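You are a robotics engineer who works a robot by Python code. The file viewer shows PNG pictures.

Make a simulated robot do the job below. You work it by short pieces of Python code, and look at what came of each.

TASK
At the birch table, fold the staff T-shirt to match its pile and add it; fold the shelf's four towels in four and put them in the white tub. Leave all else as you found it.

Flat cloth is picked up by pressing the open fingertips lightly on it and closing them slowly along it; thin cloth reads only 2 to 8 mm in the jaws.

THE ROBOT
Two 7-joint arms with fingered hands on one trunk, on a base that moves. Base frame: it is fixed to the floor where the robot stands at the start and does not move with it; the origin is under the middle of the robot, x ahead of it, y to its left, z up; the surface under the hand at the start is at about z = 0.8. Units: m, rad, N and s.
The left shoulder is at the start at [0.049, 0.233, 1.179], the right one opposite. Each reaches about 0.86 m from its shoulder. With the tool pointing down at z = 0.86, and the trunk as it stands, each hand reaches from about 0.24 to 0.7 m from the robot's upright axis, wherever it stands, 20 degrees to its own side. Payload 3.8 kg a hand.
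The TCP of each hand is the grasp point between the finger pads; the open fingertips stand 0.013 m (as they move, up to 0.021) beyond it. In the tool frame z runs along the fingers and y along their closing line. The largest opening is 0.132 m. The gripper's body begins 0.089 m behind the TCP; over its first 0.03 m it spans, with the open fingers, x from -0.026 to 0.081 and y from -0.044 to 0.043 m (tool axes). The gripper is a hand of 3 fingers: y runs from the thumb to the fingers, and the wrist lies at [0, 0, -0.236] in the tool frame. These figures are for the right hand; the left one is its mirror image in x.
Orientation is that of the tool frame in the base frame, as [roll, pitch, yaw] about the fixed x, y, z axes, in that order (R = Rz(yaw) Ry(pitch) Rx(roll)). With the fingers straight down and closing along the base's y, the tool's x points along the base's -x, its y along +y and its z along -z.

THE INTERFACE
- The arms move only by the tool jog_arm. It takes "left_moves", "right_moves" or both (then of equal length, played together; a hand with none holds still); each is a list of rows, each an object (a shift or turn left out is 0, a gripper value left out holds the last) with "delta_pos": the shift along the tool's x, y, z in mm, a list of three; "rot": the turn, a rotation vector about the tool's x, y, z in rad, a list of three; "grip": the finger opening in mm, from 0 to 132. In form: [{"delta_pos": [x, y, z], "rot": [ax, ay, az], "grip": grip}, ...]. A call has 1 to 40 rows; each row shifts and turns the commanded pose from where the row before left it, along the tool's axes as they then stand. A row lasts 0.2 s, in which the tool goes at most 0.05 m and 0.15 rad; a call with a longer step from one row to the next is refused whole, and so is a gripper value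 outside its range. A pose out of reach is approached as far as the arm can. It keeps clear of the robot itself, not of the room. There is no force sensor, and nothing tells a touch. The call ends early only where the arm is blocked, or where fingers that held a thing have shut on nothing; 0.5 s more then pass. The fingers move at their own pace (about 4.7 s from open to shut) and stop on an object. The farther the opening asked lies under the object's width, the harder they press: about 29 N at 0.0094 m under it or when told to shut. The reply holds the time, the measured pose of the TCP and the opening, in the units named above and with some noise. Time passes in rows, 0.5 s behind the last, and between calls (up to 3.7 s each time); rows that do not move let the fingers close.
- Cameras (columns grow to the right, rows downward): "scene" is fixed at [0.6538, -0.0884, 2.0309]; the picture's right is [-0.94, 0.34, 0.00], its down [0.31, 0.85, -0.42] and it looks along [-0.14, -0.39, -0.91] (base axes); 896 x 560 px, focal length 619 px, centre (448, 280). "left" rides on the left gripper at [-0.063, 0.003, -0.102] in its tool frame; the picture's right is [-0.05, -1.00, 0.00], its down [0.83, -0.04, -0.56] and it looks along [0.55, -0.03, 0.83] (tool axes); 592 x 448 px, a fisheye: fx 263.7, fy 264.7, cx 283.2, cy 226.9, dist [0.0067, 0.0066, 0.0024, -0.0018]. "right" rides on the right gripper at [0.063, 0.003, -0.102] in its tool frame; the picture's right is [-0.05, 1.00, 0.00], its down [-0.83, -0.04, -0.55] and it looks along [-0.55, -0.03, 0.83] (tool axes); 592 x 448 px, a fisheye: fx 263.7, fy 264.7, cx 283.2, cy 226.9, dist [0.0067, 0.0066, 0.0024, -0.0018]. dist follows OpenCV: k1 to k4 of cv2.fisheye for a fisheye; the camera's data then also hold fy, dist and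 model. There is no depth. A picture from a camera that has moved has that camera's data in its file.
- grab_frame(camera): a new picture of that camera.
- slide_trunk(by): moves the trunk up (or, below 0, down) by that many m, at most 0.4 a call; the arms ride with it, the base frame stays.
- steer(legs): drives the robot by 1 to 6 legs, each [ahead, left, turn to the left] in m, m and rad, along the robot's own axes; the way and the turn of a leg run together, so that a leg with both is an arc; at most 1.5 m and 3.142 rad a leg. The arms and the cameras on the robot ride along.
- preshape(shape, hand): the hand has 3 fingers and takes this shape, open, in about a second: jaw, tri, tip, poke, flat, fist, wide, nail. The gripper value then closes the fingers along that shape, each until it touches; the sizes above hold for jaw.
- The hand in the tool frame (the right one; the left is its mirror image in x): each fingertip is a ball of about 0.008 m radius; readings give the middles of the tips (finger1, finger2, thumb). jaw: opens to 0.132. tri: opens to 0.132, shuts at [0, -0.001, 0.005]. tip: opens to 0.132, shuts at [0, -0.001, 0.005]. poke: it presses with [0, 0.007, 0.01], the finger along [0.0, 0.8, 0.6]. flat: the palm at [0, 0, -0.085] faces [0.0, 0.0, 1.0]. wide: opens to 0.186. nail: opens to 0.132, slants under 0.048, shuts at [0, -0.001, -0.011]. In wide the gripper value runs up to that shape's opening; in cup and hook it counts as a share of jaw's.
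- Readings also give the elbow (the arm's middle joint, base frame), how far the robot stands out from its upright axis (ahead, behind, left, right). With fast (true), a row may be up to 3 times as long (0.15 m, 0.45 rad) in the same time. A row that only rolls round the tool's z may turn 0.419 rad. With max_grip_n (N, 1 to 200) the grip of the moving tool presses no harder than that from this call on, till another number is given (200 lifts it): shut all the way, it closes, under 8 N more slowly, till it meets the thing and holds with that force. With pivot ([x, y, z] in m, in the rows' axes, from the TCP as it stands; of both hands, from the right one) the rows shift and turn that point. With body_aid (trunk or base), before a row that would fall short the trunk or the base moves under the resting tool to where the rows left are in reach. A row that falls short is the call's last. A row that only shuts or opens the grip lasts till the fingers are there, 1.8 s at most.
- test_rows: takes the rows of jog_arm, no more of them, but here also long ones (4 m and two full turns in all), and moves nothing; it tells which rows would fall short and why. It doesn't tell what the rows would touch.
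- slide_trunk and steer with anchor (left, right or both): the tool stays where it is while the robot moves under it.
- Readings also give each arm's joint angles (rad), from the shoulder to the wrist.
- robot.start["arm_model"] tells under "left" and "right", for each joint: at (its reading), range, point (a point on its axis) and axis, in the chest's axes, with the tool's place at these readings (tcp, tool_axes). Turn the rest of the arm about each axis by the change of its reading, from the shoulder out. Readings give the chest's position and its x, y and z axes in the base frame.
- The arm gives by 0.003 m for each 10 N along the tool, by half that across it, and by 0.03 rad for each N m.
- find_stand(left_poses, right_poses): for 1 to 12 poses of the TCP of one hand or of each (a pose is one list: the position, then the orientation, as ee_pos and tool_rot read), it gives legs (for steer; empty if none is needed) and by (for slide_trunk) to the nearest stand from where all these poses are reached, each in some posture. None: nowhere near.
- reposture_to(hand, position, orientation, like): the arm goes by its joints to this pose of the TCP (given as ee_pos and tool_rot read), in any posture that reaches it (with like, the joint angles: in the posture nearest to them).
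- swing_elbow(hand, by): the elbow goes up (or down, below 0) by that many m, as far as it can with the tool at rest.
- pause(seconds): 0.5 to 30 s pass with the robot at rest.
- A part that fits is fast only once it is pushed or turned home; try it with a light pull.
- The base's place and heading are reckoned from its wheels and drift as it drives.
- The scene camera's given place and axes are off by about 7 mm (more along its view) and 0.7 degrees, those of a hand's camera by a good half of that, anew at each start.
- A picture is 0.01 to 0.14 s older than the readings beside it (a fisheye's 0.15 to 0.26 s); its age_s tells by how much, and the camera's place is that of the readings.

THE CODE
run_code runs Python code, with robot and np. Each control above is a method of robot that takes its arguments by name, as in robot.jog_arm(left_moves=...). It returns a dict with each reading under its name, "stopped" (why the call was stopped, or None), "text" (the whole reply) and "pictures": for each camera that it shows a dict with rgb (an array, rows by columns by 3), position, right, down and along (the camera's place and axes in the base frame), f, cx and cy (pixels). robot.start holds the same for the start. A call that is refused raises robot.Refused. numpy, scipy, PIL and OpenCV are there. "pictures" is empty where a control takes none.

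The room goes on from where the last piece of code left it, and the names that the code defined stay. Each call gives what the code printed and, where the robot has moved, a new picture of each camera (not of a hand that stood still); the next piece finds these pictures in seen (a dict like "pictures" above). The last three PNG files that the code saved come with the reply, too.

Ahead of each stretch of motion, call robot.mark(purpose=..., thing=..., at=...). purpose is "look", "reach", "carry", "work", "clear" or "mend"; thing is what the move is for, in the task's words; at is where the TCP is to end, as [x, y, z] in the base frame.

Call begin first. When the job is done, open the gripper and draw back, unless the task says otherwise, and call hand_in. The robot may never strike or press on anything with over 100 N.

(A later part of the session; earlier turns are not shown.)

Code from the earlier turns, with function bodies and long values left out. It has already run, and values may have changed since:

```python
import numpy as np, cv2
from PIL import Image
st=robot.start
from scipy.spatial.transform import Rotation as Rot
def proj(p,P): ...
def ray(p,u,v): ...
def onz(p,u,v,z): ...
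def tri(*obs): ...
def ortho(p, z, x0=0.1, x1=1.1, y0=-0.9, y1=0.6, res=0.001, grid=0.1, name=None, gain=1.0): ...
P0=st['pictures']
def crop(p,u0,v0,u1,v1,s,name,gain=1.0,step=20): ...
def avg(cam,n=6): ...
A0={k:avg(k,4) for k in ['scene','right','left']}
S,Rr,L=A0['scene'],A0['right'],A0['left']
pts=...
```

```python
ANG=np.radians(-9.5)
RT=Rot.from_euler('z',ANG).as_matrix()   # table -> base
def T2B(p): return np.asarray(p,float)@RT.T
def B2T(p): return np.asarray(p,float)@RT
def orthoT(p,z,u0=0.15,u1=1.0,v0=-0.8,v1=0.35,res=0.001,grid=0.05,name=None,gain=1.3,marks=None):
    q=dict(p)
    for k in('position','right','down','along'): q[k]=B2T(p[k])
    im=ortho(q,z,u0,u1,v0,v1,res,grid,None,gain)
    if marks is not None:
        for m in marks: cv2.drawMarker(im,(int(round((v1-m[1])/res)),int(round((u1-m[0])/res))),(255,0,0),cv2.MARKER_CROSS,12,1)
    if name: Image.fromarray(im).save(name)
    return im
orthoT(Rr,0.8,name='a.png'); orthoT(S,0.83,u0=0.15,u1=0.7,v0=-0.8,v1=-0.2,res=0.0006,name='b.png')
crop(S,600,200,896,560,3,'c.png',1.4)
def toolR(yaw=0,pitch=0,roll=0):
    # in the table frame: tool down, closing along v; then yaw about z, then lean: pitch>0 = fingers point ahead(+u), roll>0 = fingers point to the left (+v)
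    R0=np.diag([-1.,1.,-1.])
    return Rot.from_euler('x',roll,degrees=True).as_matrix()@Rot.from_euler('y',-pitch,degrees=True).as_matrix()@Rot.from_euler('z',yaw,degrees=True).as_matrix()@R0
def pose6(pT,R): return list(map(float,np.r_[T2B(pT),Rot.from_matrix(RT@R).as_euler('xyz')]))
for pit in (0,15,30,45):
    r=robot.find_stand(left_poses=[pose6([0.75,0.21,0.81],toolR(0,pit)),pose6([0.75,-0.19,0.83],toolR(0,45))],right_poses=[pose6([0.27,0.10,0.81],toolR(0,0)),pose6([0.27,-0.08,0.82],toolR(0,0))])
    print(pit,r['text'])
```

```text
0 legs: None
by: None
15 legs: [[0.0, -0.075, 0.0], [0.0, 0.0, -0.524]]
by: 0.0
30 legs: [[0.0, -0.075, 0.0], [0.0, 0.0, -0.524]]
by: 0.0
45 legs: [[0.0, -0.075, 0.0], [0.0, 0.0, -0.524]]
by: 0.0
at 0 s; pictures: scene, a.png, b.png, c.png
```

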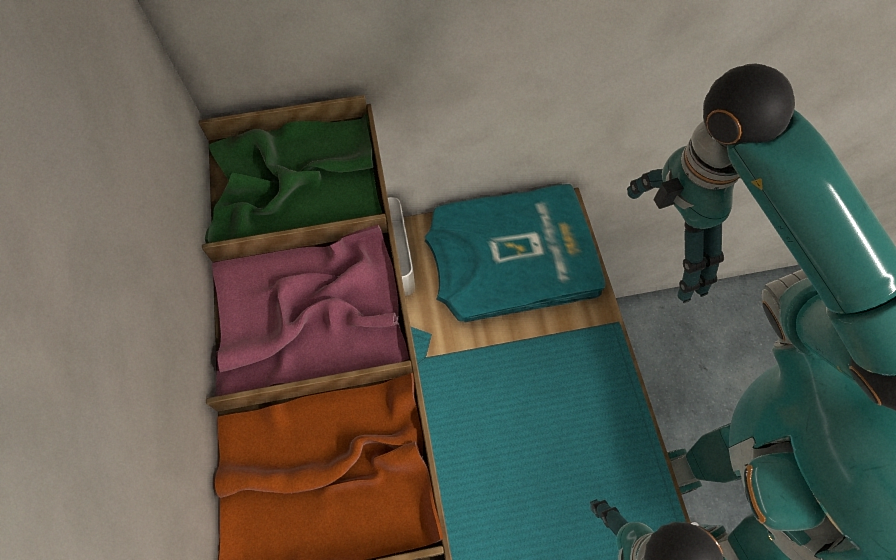

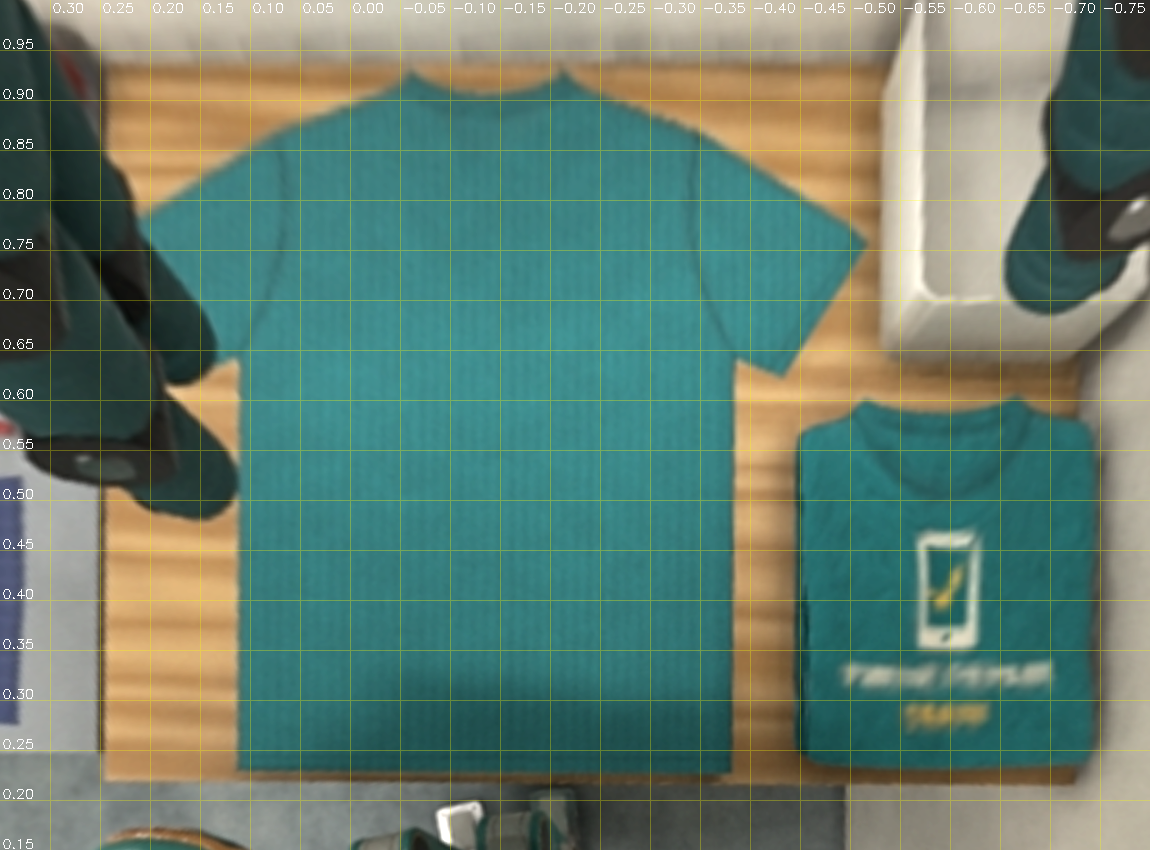

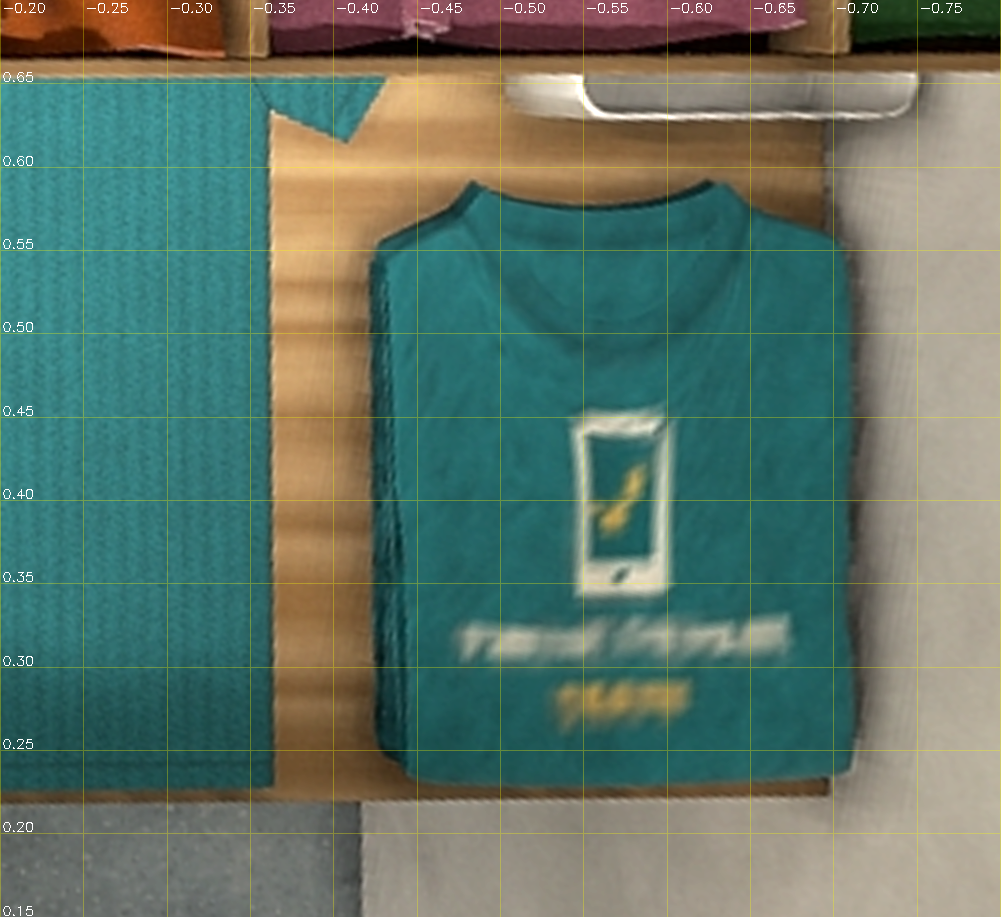

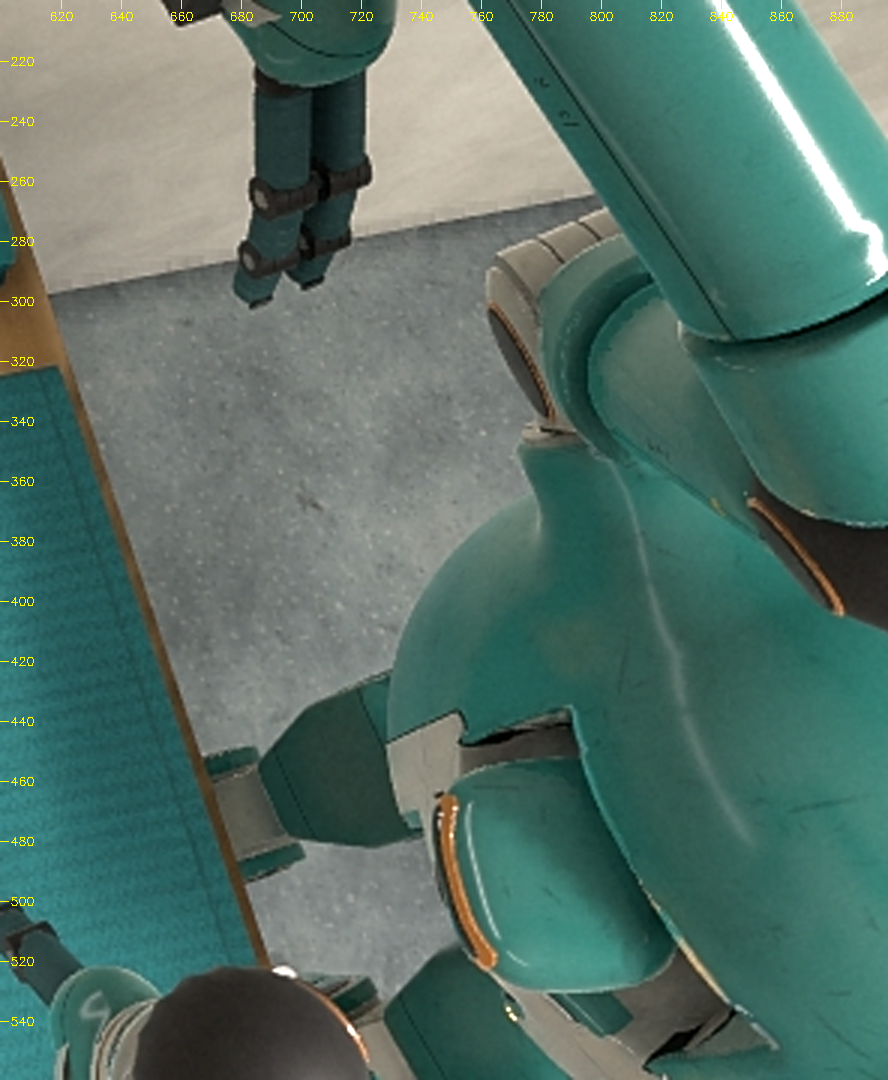

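```python
def onu(p,u,v,U):
    d=B2T(ray(p,u,v)); o=B2T(p['position']); t=(U-o[0])/d[0]; return o+t*d
print('div front',B2T([0.6176,-0.3418,1.2275]),'lip',B2T([0.5347,-0.7926,1.2158]),'back',B2T([0.8847,-0.3854,1.2301]))
for nm,(u,v) in {'bottom':(290,317.7),'joint':(290,323),'lip top':(290,333),'bottomR':(72,283),'bottomL':(481,315.5),'wallLtop':(490,335)}.items(): print(nm,onu(Rr,u,v,0.657).round(3))
for z in (0,0.4,0.8): print('case',onz(L,190,250,z).round(2))
g=robot.grab_frame(camera='left'); print(g.keys())
LAST=dict(st); CMD={}
def meas(h,r=None):
    r=r or LAST
    return B2T(r[h+'_ee_pos']), RT.T@Rot.from_euler('xyz',r[h+'_tool_rot']).as_matrix()
def sync(hs=('left','right')):
    for h in hs:
        p,R=meas(h); g=CMD[h][2] if h in CMD else LAST[h+'_grip_width']*1000
        CMD[h]=(p,R,g)
sync()
def upd(r):
    for k,v in r.items():
        if k not in('pictures',): LAST[k]=v
def show(r=None):
    r=r or LAST
    print('t',r.get('time_s'),'stopped',r.get('stopped'),'base',np.round(B2T([*LAST['robot x, y, heading'][:2],0])[:2],3),round(np.degrees(LAST['robot x, y, heading'][2]-ANG),1))
    for h in('left','right'):
        p,R=meas(h); c=CMD[h]
        print(h,'p',p.round(4),'dp(mm)',((p-c[0])*1000).round(1),'dR',np.degrees(Rot.from_matrix(R@c[1].T).as_rotvec()).round(1),'g',round(LAST[h+'_grip_width']*1000,1),'elb',B2T(LAST[h+'_elbow']).round(3),'q',LAST[h+'_joint angles'])
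def rows_of(start,seq):
    p,R,g=start; rows=[]
    for (p2,R2,g2) in seq:
        row={'delta_pos':[float(x) for x in R.T@(np.asarray(p2)-p)*1000],'rot':[float(x) for x in Rot.from_matrix(R.T@R2).as_rotvec()]}
        if g2 is not None: row['grip']=float(np.clip(g2,0,132)); g=g2
        rows.append(row); p,R=np.asarray(p2,float),R2
    return rows,(p,R,g)
def play(left=None,right=None,test=False,quiet=False,**kw):
    seqs={h:s for h,s in(('left',left),('right',right)) if s}
    n=max(len(s) for s in seqs.values())
    for h in seqs: seqs[h]=list(seqs[h])+[seqs[h][-1]]*(n-len(seqs[h]))
    if test:
        k=int(np.ceil(n/40)); idx=list(range(n-1,-1,-k))[::-1]
        a={h+'_moves':rows_of(CMD[h],[seqs[h][i] for i in idx])[0] for h in seqs}
        r=robot.test_rows(**a); print('test',n,'rows, step',k,':',r['text']); return r
    for i in range(0,n,40):
        a={}; ends={}
        for h in seqs: a[h+'_moves'],ends[h]=rows_of(CMD[h],seqs[h][i:i+40])
        r=robot.jog_arm(**a,**kw); upd(r)
        for h in seqs: CMD[h]=ends[h]
        if r['stopped']:
            print('STOPPED',r['text']); show(r); sync(list(seqs)); return r
    if not quiet: show(r)
    return r
from scipy.interpolate import PchipInterpolator
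from scipy.spatial.transform import Slerp
def ease(n,a=0.25):
    t=(np.arange(n)+0.5)/n; w=np.minimum(1,np.minimum(t,1-t)/a+0.15); return np.cumsum(w)/w.sum()
def dense(start,wps,ts=None,N=400):
    P=np.array([start[0]]+[w[0] for w in wps],float); Rs=[start[1]]+[w[1] for w in wps]
    G=[start[2]]
    for w in wps: G.append(G[-1] if len(w)<3 or w[2] is None else w[2])
    if ts is None:
        d=[max(np.linalg.norm(P[i+1]-P[i])/0.045,Rot.from_matrix(Rs[i].T@Rs[i+1]).magnitude()/0.13,1e-3) for i in range(len(wps))]
        ts=np.r_[0,np.cumsum(d)]
    else: ts=np.r_[0,ts]
    ts=ts/ts[-1]
    return PchipInterpolator(ts,P),Slerp(ts,Rot.from_matrix(np.array(Rs))),(lambda s:np.interp(s,ts,G))
def path(h,wps,n=None,ts=None,v=0.04,w=0.14,start=None,a=0.2):
    start=start or CMD[h]
    fp,fr,fg=dense(start,wps,ts)
    def mk(n):
        s=np.clip(ease(n,a),0,1); s[-1]=1
        return [(fp(x),fr(x).as_matrix(),float(fg(x))) for x in s]
    def ok(seq):
        p,R=start[0],start[1]
        for q in seq:
            if np.linalg.norm(q[0]-p)>v or Rot.from_matrix(R.T@q[1]).magnitude()>w: return False
            p,R=q[0],q[1]
        return True
    m=n or 1
    while not ok(mk(m)): m+=1
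    return mk(m)
def both(lw,rw,ts=None,n=None,**k):
    a=path('left',lw,n=n,ts=ts,**k); b=path('right',rw,n=n,ts=ts,**k); m=max(len(a),len(b))
    return path('left',lw,n=m,ts=ts,**k),path('right',rw,n=m,ts=ts,**k)
def mark(purpose,thing,pT): robot.mark(purpose=purpose,thing=thing,at=[float(x) for x in T2B(pT).round(3)])
def base():
    b=LAST['robot x, y, heading']; return np.r_[B2T([b[0],b[1],0])[:2],np.degrees(b[2]-ANG)]
def leg_to(u,v,yaw):
    # one arc leg that ends at table-frame (u,v,yaw)
    b=base(); th=np.radians(yaw-b[2]); c,s=np.cos(np.radians(b[2])),np.sin(np.radians(b[2]))
    d=np.array([[c,s],[-s,c]])@(np.array([u,v])-b[:2])
    if abs(th)>1e-4:
        M=np.array([[np.sin(th),-(1-np.cos(th))],[1-np.cos(th),np.sin(th)]])/th; d=np.linalg.solve(M,d)
    return [float(d[0]),float(d[1]),float(th)]
show(); print(base())
```

```text
div front [ 0.66554326 -0.23517902  1.2275    ] lip [ 0.65818364 -0.69347901  1.2158    ] back [ 0.93617622 -0.23409685  1.2301    ]
bottom [ 0.657 -0.24   1.179]
joint [ 0.657 -0.24   1.19 ]
lip top [ 0.657 -0.24   1.212]
bottomR [ 0.657 -0.701  1.179]
bottomL [0.657 0.216 1.18 ]
wallLtop [0.657 0.21  1.238]
case [-0.52  0.51  0.  ]
case [-0.19  0.34  0.4 ]
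case [0.14 0.18 0.8 ]
dict_keys(['stopped', 'text', 'taken', 'pictures'])
t 0.0 stopped None base [-0. -0.] 9.4
left p [0.4387 0.0613 1.1378] dp(mm) [0. 0. 0.] dR [0. 0. 0.] g 131.9 elb [0.289 0.316 1.325] q [2.225, 0.679, -1.342, 1.459, -1.121, 1.691, -0.265]
right p [ 0.3358 -0.2866  1.3651] dp(mm) [0. 0. 0.] dR [0. 0. 0.] g 131.9 elb [ 0.191 -0.07   1.452] q [2.944, 0.091, 1.73, 1.517, 0.571, 2.007, 0.365]
[-4.91142784e-05 -3.12390441e-04  9.38540844e+00]
at 0 s; pictures: none, as the robot has not moved
```

```python
crop(L,20,170,380,420,4,'a.png',1.5)
crop(Rr,280,0,560,100,4,'b.png',1.5)
for z in (0,0.2,0.4):
    print(z,[B2T(onz(L,u,v,z)).round(2)[:2].tolist() for u,v in [(165,246),(218,256),(163,259),(140,293),(165,340)]])
def emul(stand,pT,R):
    # pose in the base frame, as seen from the present stand, that equals (pT,R) seen from 'stand'
    b=base(); Rs=Rot.from_euler('z',b[2]-stand[2],degrees=True).as_matrix()
    return Rs@(np.asarray(pT,float)-[stand[0],stand[1],0])+[b[0],b[1],0], Rs@R
c=-0.127
for stand in [(0,-0.04,-20),(0,-0.04,-30),(0,0,-30),(0,-0.08,-30)]:
  for pit in (0,8):
    lp=[pose6(*emul(stand,[0.735,c+0.32,0.815],toolR(0,pit))),pose6(*emul(stand,[0.735,c+0.14,0.92],toolR(0,35))),pose6(*emul(stand,[0.735,c-0.03,0.83],toolR(0,30)))]
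    rp=[pose6(*emul(stand,[0.26,c+0.2,0.815],toolR(180,0))),pose6(*emul(stand,[0.26,c+0.09,0.83],toolR(180,0,40)))]
    print(stand,pit,robot.find_stand(left_poses=lp,right_poses=rp)['text'].replace('\n',' '))
```

```text
0 [[-0.61, 0.59], [-0.6, 0.24], [-0.73, 0.61], [-1.16, 0.85], [-1.81, 0.7]]
0.2 [[-0.43, 0.51], [-0.43, 0.21], [-0.53, 0.52], [-0.89, 0.72], [-1.44, 0.6]]
0.4 [[-0.25, 0.42], [-0.25, 0.18], [-0.33, 0.44], [-0.62, 0.6], [-1.07, 0.5]]
(0, -0.04, -20) 0 legs: [[-0.075, 0.225, 0.0], [0.0, 0.0, -0.524]] by: -0.2
(0, -0.04, -20) 8 legs: [[-0.075, 0.225, 0.0], [0.0, 0.0, -0.524]] by: -0.2
(0, -0.04, -30) 0 legs: [[-0.075, 0.15, 0.0], [0.0, 0.0, -0.262]] by: -0.2
(0, -0.04, -30) 8 legs: [[-0.075, 0.15, 0.0], [0.0, 0.0, -0.262]] by: -0.2
(0, 0, -30) 0 legs: [[-0.075, 0.15, 0.0], [0.0, 0.0, -0.262]] by: -0.2
(0, 0, -30) 8 legs: [[-0.075, 0.15, 0.0], [0.0, 0.0, -0.262]] by: -0.2
(0, -0.08, -30) 0 legs: [[-0.075, 0.225, 0.0], [0.0, 0.0, -0.524]] by: -0.1
(0, -0.08, -30) 8 legs: [[-0.075, 0.15, 0.0], [0.0, 0.0, -0.524]] by: 0.0
at 0 s; pictures: scene, a.png, b.png
```

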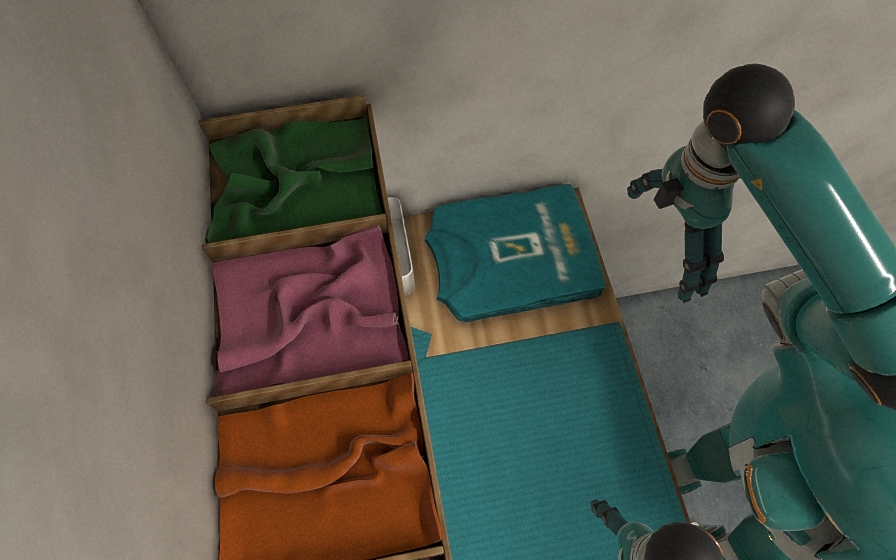

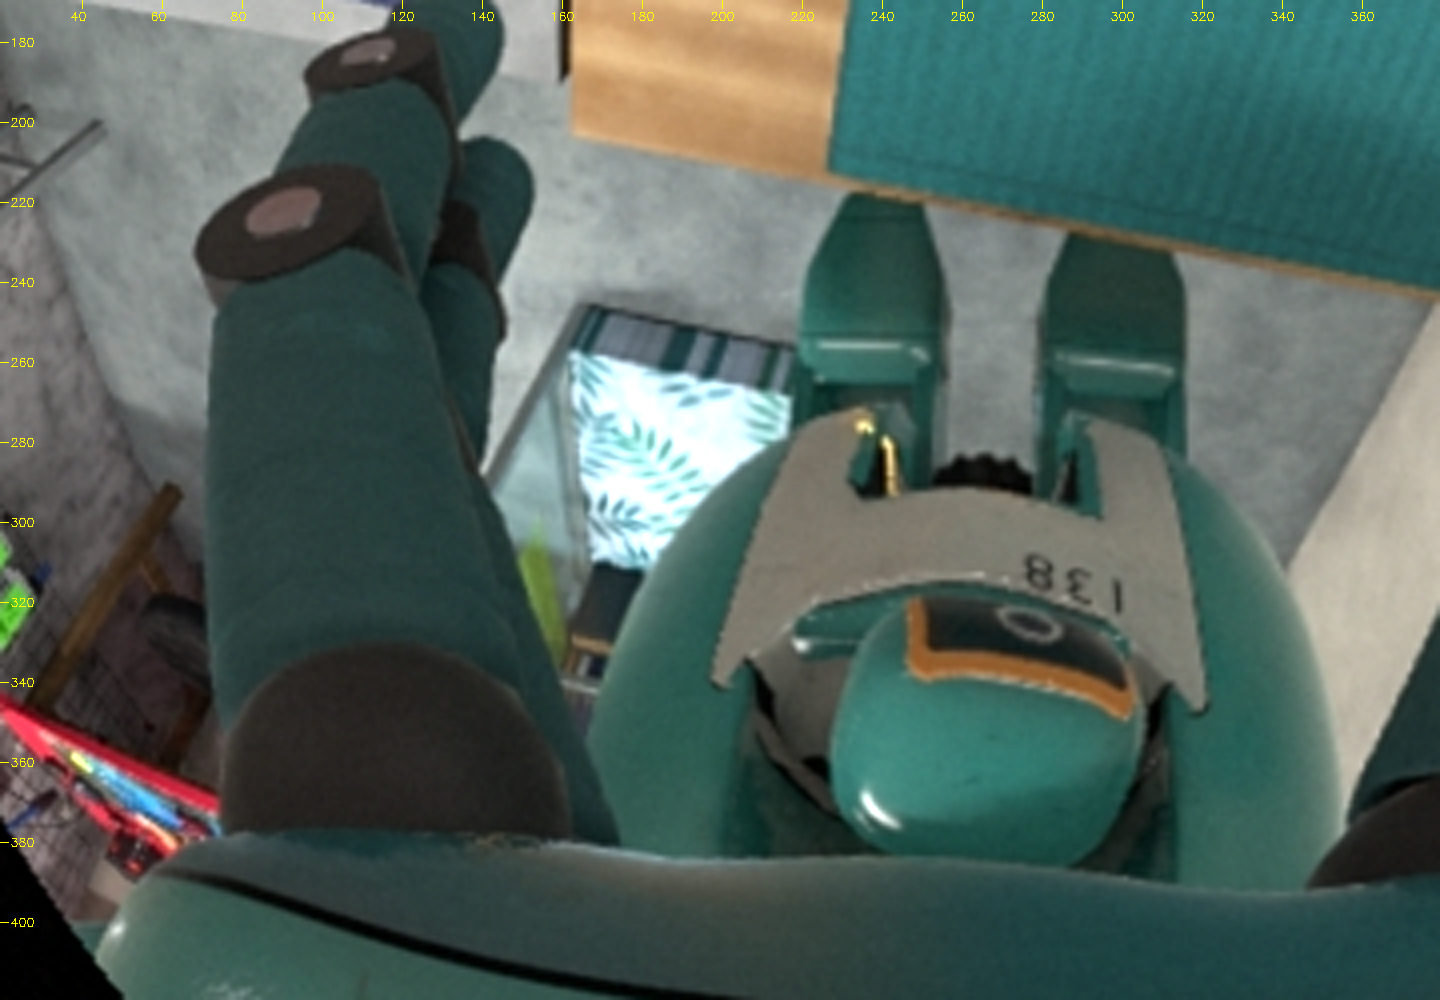

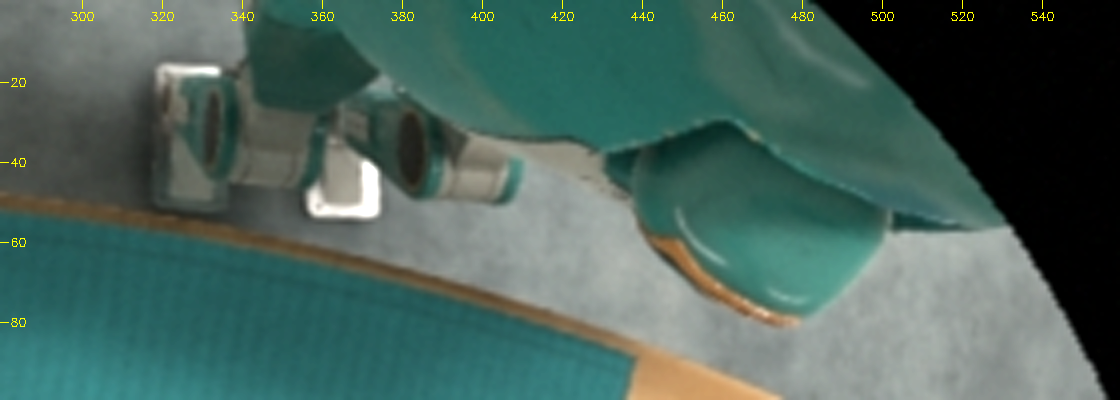

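```python
AM=st['arm_model']
def fk(h,q):
    m=AM[h]; R=np.eye(3); t=np.zeros(3); pts=[]; axs=[]
    for i in range(7):
        a=np.array(m['axis'][i]); a=a/np.linalg.norm(a); p=np.array(m['point'][i])
        pts.append(R@p+t); axs.append(R@a)
        Ri=Rot.from_rotvec(a*(q[i]-m['at'][i])).as_matrix()
        t=R@(p-Ri@p)+t; R=R@Ri
    return R@np.array(m['tcp'])+t, R@np.array(m['tool_axes']).T, np.array(pts), np.array(axs)
def chest(stand=None):
    b=base(); Rb=Rot.from_euler('z',b[2],degrees=True).as_matrix()
    pc=Rb.T@(B2T(LAST['chest position'])-[b[0],b[1],0]); Rc=Rb.T@RT.T@np.array(LAST['chest axes']).T
    s=b if stand is None else stand
    Rs=Rot.from_euler('z',s[2],degrees=True).as_matrix()
    return Rs@pc+[s[0],s[1],0],Rs@Rc
for h in('left','right'):
    pc,Rc=chest(); p,R,pts,_=fk(h,LAST[h+'_joint angles']); print(h,(Rc@p+pc).round(4),meas(h)[0].round(4),np.degrees(Rot.from_matrix(Rc@R@meas(h)[1].T).magnitude()).round(2),(pts@Rc.T+pc).round(3)[[1,3,5]].tolist())
def ik(h,pT,R,stand=None,q0=None,it=150):
    pc,Rc=chest(stand); p=Rc.T@(np.asarray(pT)-pc); Rt=Rc.T@R
    rg=np.array(AM[h]['range']); q=np.array(q0 if q0 is not None else LAST[h+'_joint angles'],float)
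    for i in range(it):
        pp,RR,pts,axs=fk(h,q)
        e=np.r_[p-pp,0.3*Rot.from_matrix(Rt@RR.T).as_rotvec()]
        if np.linalg.norm(e)<3e-4: break
        J=np.vstack([np.cross(axs,pp-pts).T,0.3*axs.T])
        for k in range(3):
            dq=J.T@np.linalg.solve(J@J.T+1e-4*np.eye(6),e)
            bad=((q<=rg[:,0]+0.021)&(dq<0))|((q>=rg[:,1]-0.021)&(dq>0))
            if not bad.any(): break
            J[:,bad]=0
        q=np.clip(q+dq*min(1,0.3/max(np.abs(dq).max(),1e-9)),rg[:,0]+0.02,rg[:,1]-0.02)
    return q,np.linalg.norm(e),pts@Rc.T+pc
QN={'left':[1.2,0.5,-0.8,1.3,-0.9,1.3,0],'right':[1.2,0.5,0.8,1.3,0.9,1.3,0]}
def chk(h,pT,R,stand=None,fs=True):
    q,e,pts=ik(h,pT,R,stand,QN[h])
    s=robot.find_stand(**{h+'_poses':[pose6(*emul(stand if stand is not None else base(),pT,R))]})['text'].replace('\n',' ') if fs else ''
    print(h,np.round(pT,3),'err',round(e,4),'d_sw',round(np.linalg.norm(pts[5]-pts[1]),3),'q',q.round(2),'elb',pts[3].round(2),'wr',pts[5].round(2),s)
stand=(0,-0.02,-30)
chk('left',[0.735,c+0.32,0.815],toolR(0,0),stand)
chk('left',[0.735,c+0.32,0.815],toolR(0,8),stand)
chk('left',[0.735,c+0.14,0.92],toolR(0,35),stand)
chk('left',[0.735,c-0.03,0.83],toolR(0,30),stand)
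chk('right',[0.26,c+0.2,0.815],toolR(180,0),stand)
chk('right',[0.26,c+0.09,0.83],toolR(180,0,40),stand)
```

```text
left [0.4386 0.0614 1.1377] [0.4387 0.0613 1.1378] 0.12 [[0.01, 0.238, 1.179], [0.289, 0.316, 1.325], [0.438, 0.062, 1.374]]
right [ 0.3356 -0.2874  1.365 ] [ 0.3358 -0.2866  1.3651] 0.14 [[0.077, -0.221, 1.189], [0.192, -0.071, 1.452], [0.336, -0.286, 1.601]]
left [0.735 0.193 0.815] err 0.0 d_sw 0.586 q [ 1.11  1.2  -0.89  0.88 -1.66  1.41 -1.15] elb [0.46 0.28 1.1 ] wr [0.73 0.19 1.05] legs: [[-0.075, 0.15, 0.0], [0.0, 0.0, -0.262]] by: -0.1
left [0.735 0.193 0.815] err 0.0002 d_sw 0.555 q [ 1.01  1.31 -0.88  1.14 -1.7   1.25 -1.  ] elb [0.44 0.32 1.11] wr [0.7  0.19 1.05] legs: [] by: -0.2
left [0.735 0.013 0.92 ] err 0.0001 d_sw 0.465 q [ 1.35  1.27 -1.15  1.65 -2.19  1.25 -0.23] elb [0.46 0.28 1.15] wr [0.6  0.01 1.11] legs: [] by: 0.0
left [ 0.735 -0.157  0.83 ] err 0.0 d_sw 0.57 q [ 1.53  0.7  -1.38  1.02 -2.13  1.15 -0.23] elb [0.47 0.09 1.11] wr [ 0.62 -0.16  1.03] legs: [] by: -0.2
right [0.26  0.073 0.815] err 0.4124 d_sw 0.436 q [ 2.06 -0.38  2.55  1.78  1.73  1.69  2.98] elb [ 0.24 -0.19  1.16] wr [ 0.27 -0.43  0.99] legs: [] by: 0.0
right [ 0.26  -0.037  0.83 ] err 0.0002 d_sw 0.379 q [ 0.67  0.15 -0.72  2.02 -2.12  1.71 -0.76] elb [ 0.04 -0.32  0.86] wr [ 0.26 -0.19  1.01] legs: [] by: 0.0
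at 0 s; pictures: scene
```

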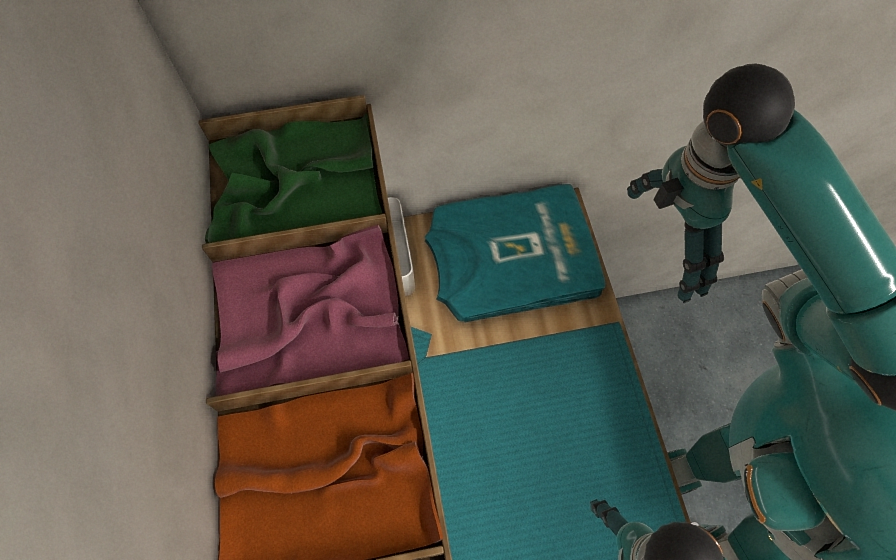

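```python
QN['right']=list(QN['left'])
stand=(0,-0.02,-30)
chk('right',[0.26,c+0.215,0.815],toolR(180,0),stand,False)
chk('right',[0.26,c+0.215,0.90],toolR(180,0),stand,False)
chk('right',[0.26,c+0.07,0.83],toolR(180,0,55),stand,False)
def tst(h,wps,stand=None):
    w=[(*emul(stand if stand is not None else base(),x[0],x[1]),None) for x in wps]
    rows,_=rows_of(CMD[h],w); r=robot.test_rows(**{h+'_moves':rows}); print(r['text']); return r
for st_ in [(0,-0.02,-30),(0,-0.04,-25),(0,-0.04,-20)]:
    tst('left',[([0.55,0.19,0.95],toolR(0,15)),([0.735,c+0.32,0.86],toolR(0,8)),([0.735,c+0.32,0.815],toolR(0,0)),([0.735,c+0.14,0.91],toolR(0,35)),([0.735,c-0.04,0.82],toolR(0,30))],st_)
```

```text
right [0.26  0.088 0.815] err 0.0002 d_sw 0.489 q [ 1.75 -0.22 -1.49  1.53 -1.78  1.44  0.03] elb [ 0.24 -0.21  1.1 ] wr [0.26 0.09 1.05] 
right [0.26  0.088 0.9  ] err 0.0 d_sw 0.475 q [ 1.93 -0.17 -1.33  1.6  -1.62  1.51  0.06] elb [ 0.25 -0.21  1.16] wr [0.26 0.09 1.14] 
right [ 0.26  -0.057  0.83 ] err 0.0 d_sw 0.392 q [ 0.88  0.56 -0.99  1.97 -1.62  1.07 -0.89] elb [ 0.04 -0.45  0.93] wr [ 0.26 -0.25  0.97] 
every row is in reach
left fingertips at the last pose, as now bent (base frame): [[0.685, 0.309, 0.821], [0.667, 0.298, 0.809], [0.75, 0.174, 0.816]]
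every row is in reach
left fingertips at the last pose, as now bent (base frame): [[0.701, 0.266, 0.821], [0.682, 0.257, 0.809], [0.754, 0.126, 0.816]]
every row is in reach
left fingertips at the last pose, as now bent (base frame): [[0.721, 0.204, 0.821], [0.702, 0.197, 0.81], [0.762, 0.06, 0.816]]
at 0 s; pictures: scene
```

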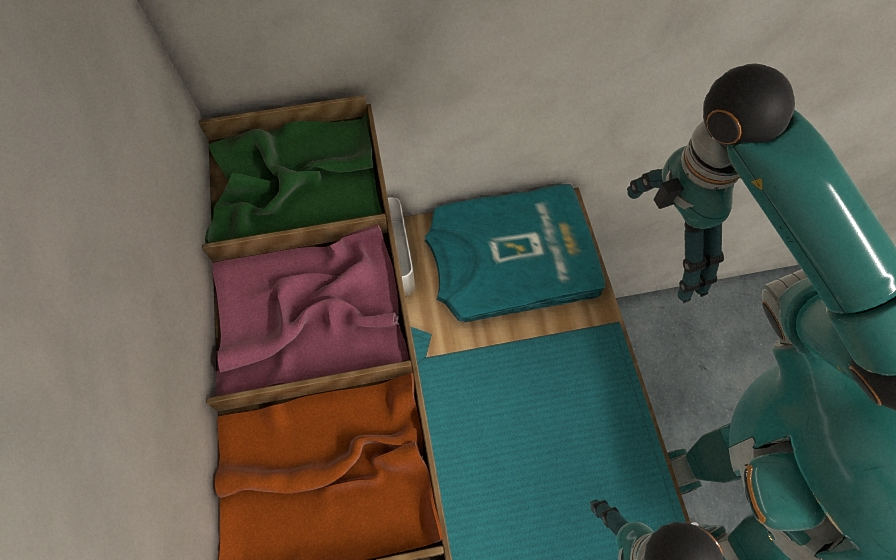

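```python
def boxd(P,lo,hi):
    P=np.atleast_2d(P); d=np.maximum(np.maximum(lo-P,P-hi),0); return np.linalg.norm(d,axis=1)
SHELF=(np.array([0.655,-0.71,1.178]),np.array([0.94,0.9,1.235]))
def hand_spheres(h,p,R,g=50):
    s=-1 if h=='left' else 1
    y=g/2000+0.009
    L_=[((0,0,-0.236),0.042),((0,0,-0.19),0.04),((0,0,-0.15),0.045),((0,0,-0.11),0.044),((s*0.063,0,-0.104),0.024),
        ((0.012,max(y,0.04),-0.045),0.013),((-0.012,max(y,0.04),-0.045),0.013),((0,-max(y,0.04),-0.045),0.013)]
    return np.array([p+R@np.array(a) for a,_ in L_]),np.array([r for _,r in L_])
def clear(h,seq,boxes=None,label=''):
    out={}
    for nm,(lo,hi) in (boxes or {'shelf':SHELF}).items():
        best=(9,None)
        for i,(p,R,g) in enumerate(seq):
            C,r=hand_spheres(h,p,R,g or 50); d=boxd(C,lo,hi)-r
            if d.min()<best[0]: best=(round(float(d.min()),3),i,int(d.argmin()))
        out[nm]=best
    zmin=min((hand_spheres(h,p,R,g or 50)[0][:,2]-hand_spheres(h,p,R,g or 50)[1]).min() for p,R,g in seq)
    vmin=min((hand_spheres(h,p,R,g or 50)[0][:,1]-hand_spheres(h,p,R,g or 50)[1]).min() for p,R,g in seq)
    print(label,h,len(seq),'rows; clearance',out,'zmin',round(zmin,3),'vmin',round(vmin,3))
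def drive(u,v,yaw,**k):
    r=robot.steer(legs=[leg_to(u,v,yaw)],**k); upd(r); sync(); show(r); return r
mark('reach','staff T-shirt',[0.73,c+0.32,0.87])
r=drive(0,-0.03,-28)
seq=path('left',[([0.50,0.08,1.0],toolR(0,10),60),([0.63,0.18,0.91],toolR(0,15),45),([0.725,c+0.32,0.865],toolR(0,8),45)])
clear('left',seq); play(left=seq,test=True)
```

```text
t 2.2 stopped None base [ 0.001 -0.03 ] -28.5
left p [ 0.384  -0.25    1.1376] dp(mm) [0. 0. 0.] dR [0. 0. 0.] g 131.9 elb [0.422 0.042 1.325] q [2.227, 0.679, -1.344, 1.459, -1.121, 1.691, -0.265]
right p [ 0.089  -0.4615  1.3653] dp(mm) [0. 0. 0.] dR [0. 0. 0.] g 131.9 elb [ 0.108 -0.203  1.452] q [2.944, 0.091, 1.73, 1.517, 0.572, 2.007, 0.365]
 left 21 rows; clearance {'shelf': (0.024, 17, 0)} zmin 0.895 vmin -0.318
test 21 rows, step 1 : every row is in reach
left fingertips at the last pose, as now bent (base frame): [[0.772, 0.141, 0.862], [0.748, 0.145, 0.858], [0.735, -0.004, 0.861]]
at 2 s; pictures: scene, right, left
```

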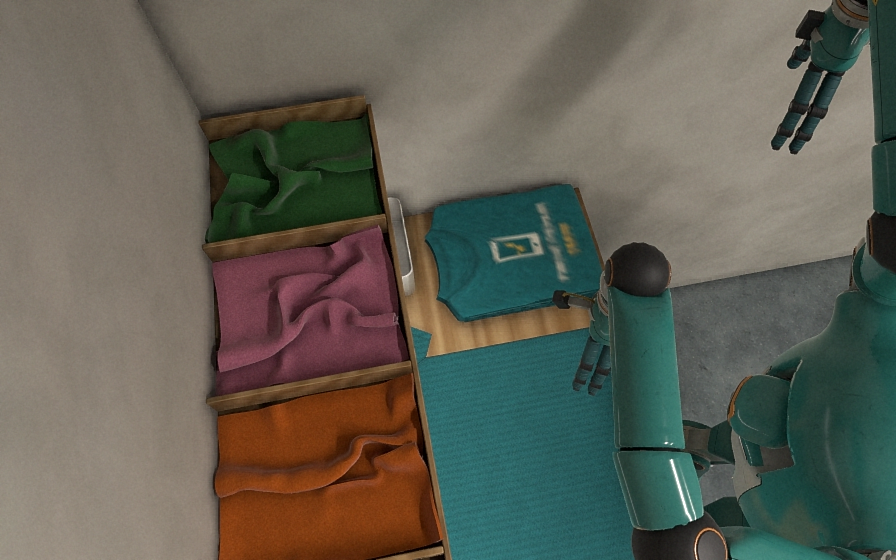

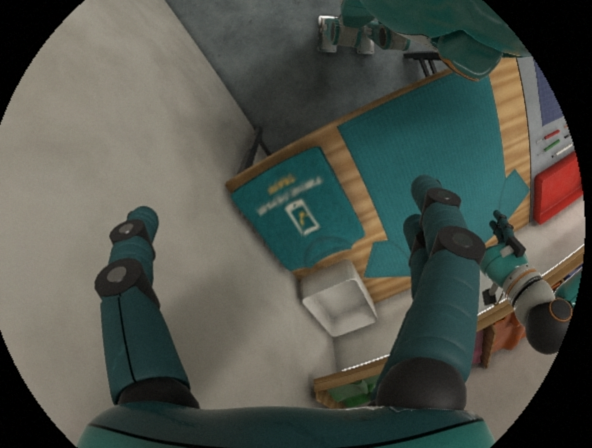

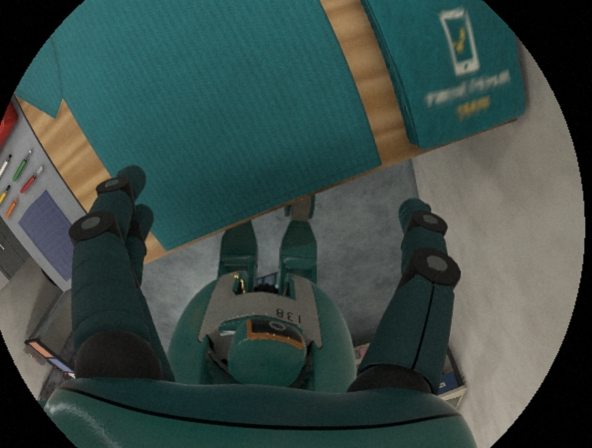

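```python
A1={k:avg(k,3) for k in ['scene','right','left']}
crop(A1['right'],440,100,592,300,6,'a.png',1.4,10)
crop(A1['right'],280,230,420,360,7,'b.png',1.3,10)
orthoT(A1['left'],0.8,v1=0.5,name='c.png')
```

```text
at 2 s; pictures: a.png, b.png, c.png
```

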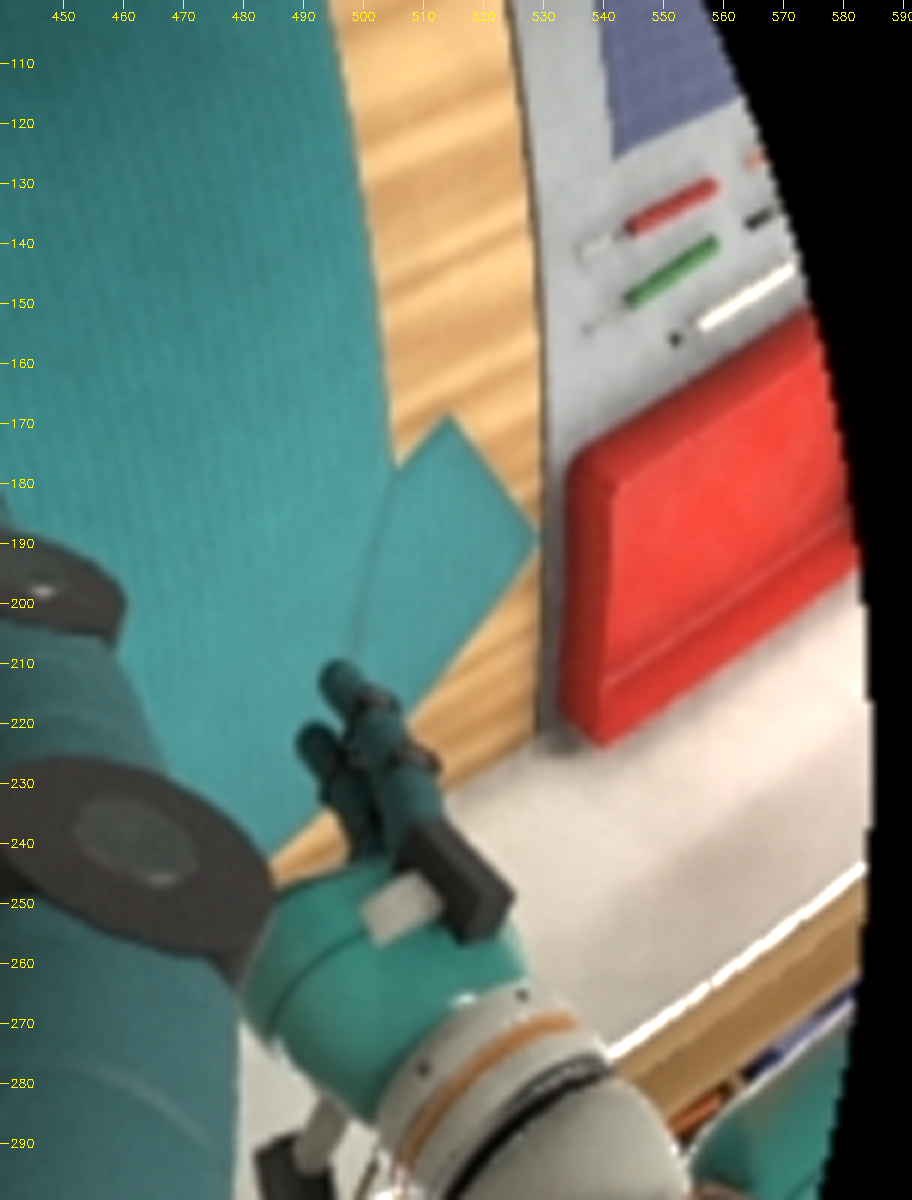

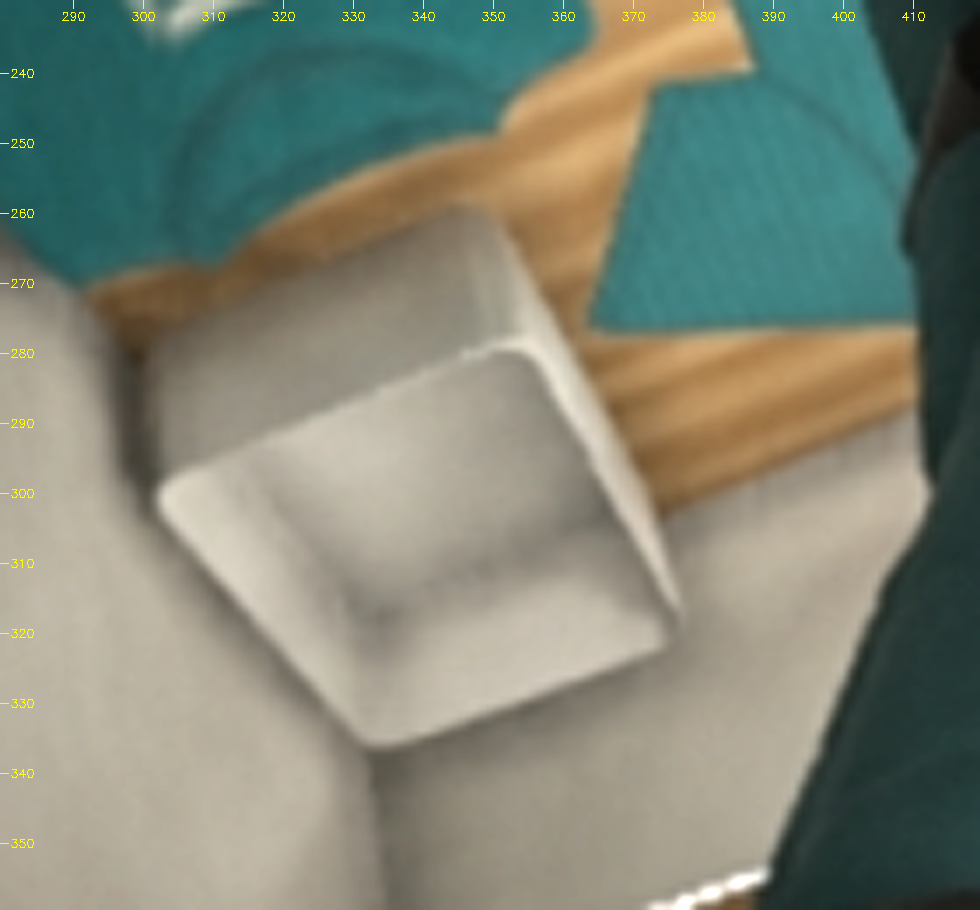

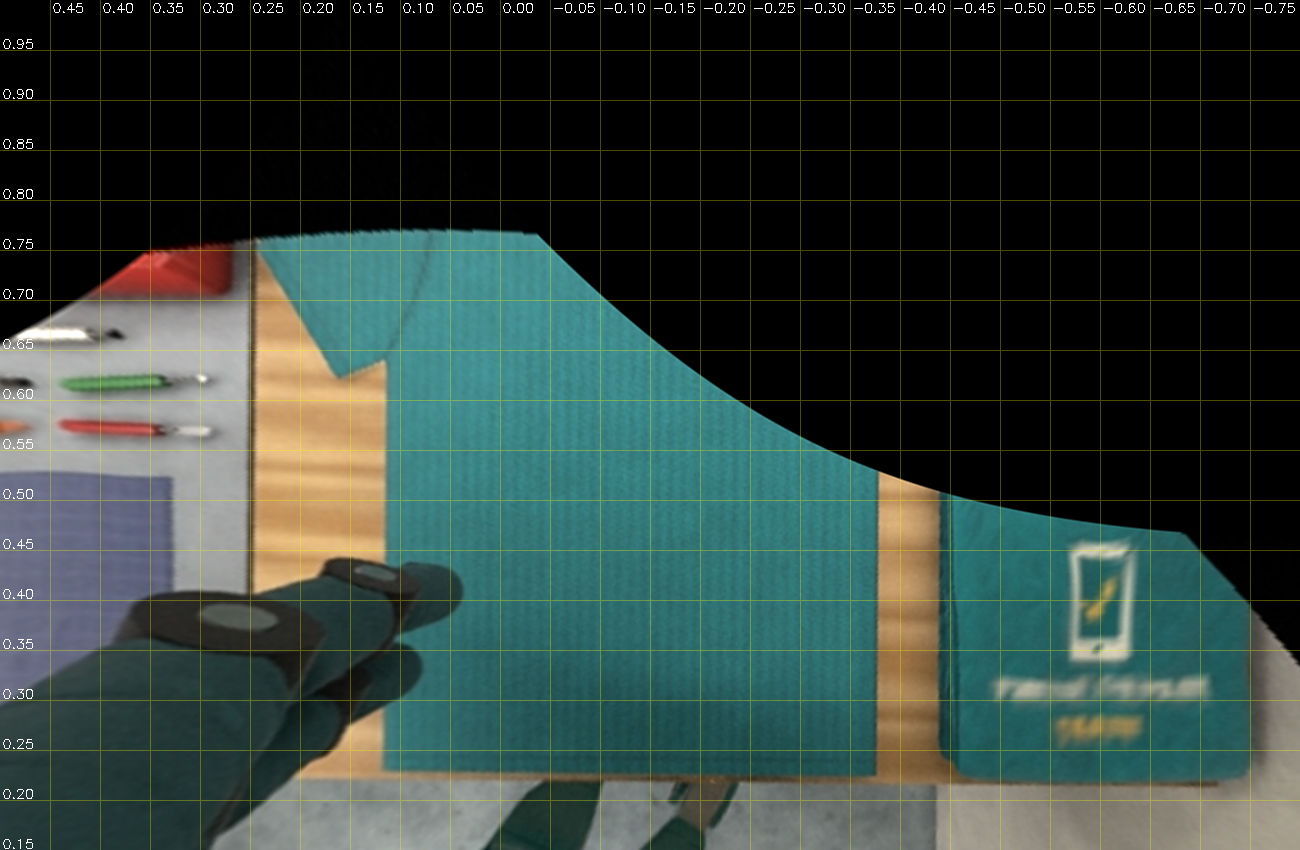

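```python
c=-0.131
seq=path('left',[([0.49,0.06,0.99],toolR(0,10),60),([0.62,0.17,0.89],toolR(0,15),45),([0.735,0.186,0.85],toolR(0,6),45)])
clear('left',seq)
r=play(left=seq)
print(LAST['left_fingertips'])
if not r['stopped']:
    q,e,pts=ik('right',[0.27,0.03,0.90],toolR(180,0,10),None,[1.75,-0.1,-1.49,1.53,-1.78,1.44,0.03]); print(q.round(2),e,pts[3].round(3))
    # joint-space way of the right arm, to see where it would swing
    q0=np.array(LAST['right_joint angles']); pc,Rc=chest()
    for s in np.linspace(0,1,9):
        p,R,pt,_=fk('right',q0+(q-q0)*s); print((Rc@p+pc).round(2),(Rc@pt[3]+pc).round(2),(Rc@pt[5]+pc).round(2))
```

```text
left 22 rows; clearance {'shelf': (0.039, 18, 0)} zmin 0.88 vmin -0.319
t 7.0 stopped None base [ 0.001 -0.03 ] -28.5
left p [0.735  0.1857 0.8498] dp(mm) [ 0.  -0.3 -0.2] dR [ 0.   0.1 -0.2] g 44.5 elb [0.45  0.292 1.184] q [1.506, 1.365, -1.632, 1.094, -1.293, 1.107, -1.065]
right p [ 0.0887 -0.4626  1.365 ] dp(mm) [-0.3 -1.1 -0.3] dR [0. 0. 0.] g 131.9 elb [ 0.108 -0.203  1.452] q [2.944, 0.089, 1.731, 1.517, 0.572, 2.007, 0.365]
[[-0.0116, 0.0309, 0.0044], [0.0119, 0.031, 0.0046], [-0.0003, -0.0308, 0.004]]
[ 1.76  0.1  -1.31  1.85 -1.7   1.42  0.03] 2.028686612551473e-06 [ 0.25  -0.309  1.13 ]
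[ 0.09 -0.46  1.37] [ 0.11 -0.2   1.45] [ 0.09 -0.46  1.6 ]
[-0.03 -0.45  1.4 ] [ 0.14 -0.22  1.43] [ 0.04 -0.43  1.62]
[-0.11 -0.36  1.44] [ 0.16 -0.24  1.41] [ 0.02 -0.37  1.64]
[-0.11 -0.22  1.47] [ 0.19 -0.25  1.38] [ 0.04 -0.28  1.64]
[-0.04 -0.08  1.45] [ 0.21 -0.26  1.34] [ 0.1  -0.19  1.6 ]
[0.07 0.03 1.37] [ 0.23 -0.27  1.29] [ 0.16 -0.11  1.53]
[0.18 0.08 1.24] [ 0.25 -0.29  1.24] [ 0.23 -0.05  1.43]
[0.25 0.08 1.07] [ 0.25 -0.3   1.19] [ 0.27 -0.02  1.29]
[0.27 0.03 0.9 ] [ 0.25 -0.31  1.13] [ 0.27 -0.01  1.13]
at 7 s; pictures: scene, left
```

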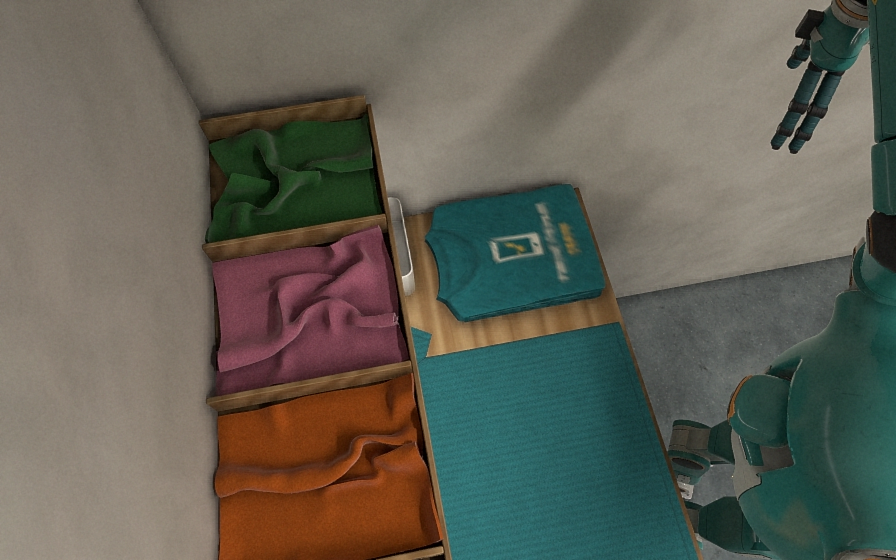

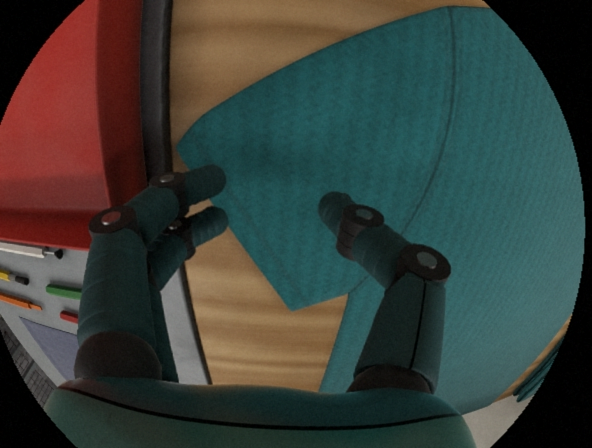

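```python
def repost(h,pT,R,like=None):
    p6=pose6(pT,R); k={} if like is None else {'like':[float(x) for x in like]}
    r=robot.reposture_to(hand=h,position=p6[:3],orientation=p6[3:],**k); upd(r); sync([h]); show(r); return r
mark('reach','staff T-shirt',[0.27,0.03,0.90])
try:
    r=repost('right',[0.27,0.03,0.90],toolR(180,0,10),q); print(r['text'])
except robot.Refused as e: print('refused',e)
```

```text
t 13.5 stopped None base [ 0.001 -0.03 ] -28.5
left p [0.7349 0.1856 0.8501] dp(mm) [-0.1 -0.4  0.1] dR [ 0.  -0.1 -0.1] g 44.5 elb [0.449 0.293 1.185] q [1.511, 1.37, -1.632, 1.103, -1.299, 1.105, -1.059]
right p [0.2702 0.0295 0.9   ] dp(mm) [0. 0. 0.] dR [0. 0. 0.] g 132.0 elb [ 0.251 -0.31   1.127] q [1.759, 0.096, -1.306, 1.847, -1.703, 1.426, 0.031]
time_s: 13.5
left_ee_pos: [0.7555, 0.0618, 0.8501]
left_tool_rot: [3.141, 0.106, 2.974]
left_grip_width: 0.0445
left_shape: jaw
left_fingertips: [[-0.0116, 0.0309, 0.0044], [0.0119, 0.031, 0.0046], [-0.0003, -0.0308, 0.004]]
left_joint angles: [1.511, 1.37, -1.632, 1.103, -1.299, 1.105, -1.059]
left_elbow: [0.4911, 0.2151, 1.185]
right_ee_pos: [0.2714, -0.0155, 0.9]
right_tool_rot: [-2.966, 0.002, -0.166]
right_grip_width: 0.132
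right_shape: jaw
right_fingertips: [[0.013, 0.0739, 0.0053], [-0.0121, 0.0746, 0.0041], [-0.0001, -0.0753, 0.0039]]
right_joint angles: [1.759, 0.096, -1.306, 1.847, -1.703, 1.426, 0.031]
right_elbow: [0.1959, -0.3473, 1.1267]
trunk travel left (down, up): [-0.453, 0.029]
robot x, y, heading: [-0.0044, -0.0294, -0.664]
stands out: [0.61, 0.28, 0.6, 0.32]
chest position: [0.0005, -0.0334, 1.1577]
chest axes: [[0.7636, -0.5946, -0.252], [0.6144, 0.789, -0.0001], [0.1988, -0.1548, 0.9677]]
at 13 s; pictures: scene, right
```

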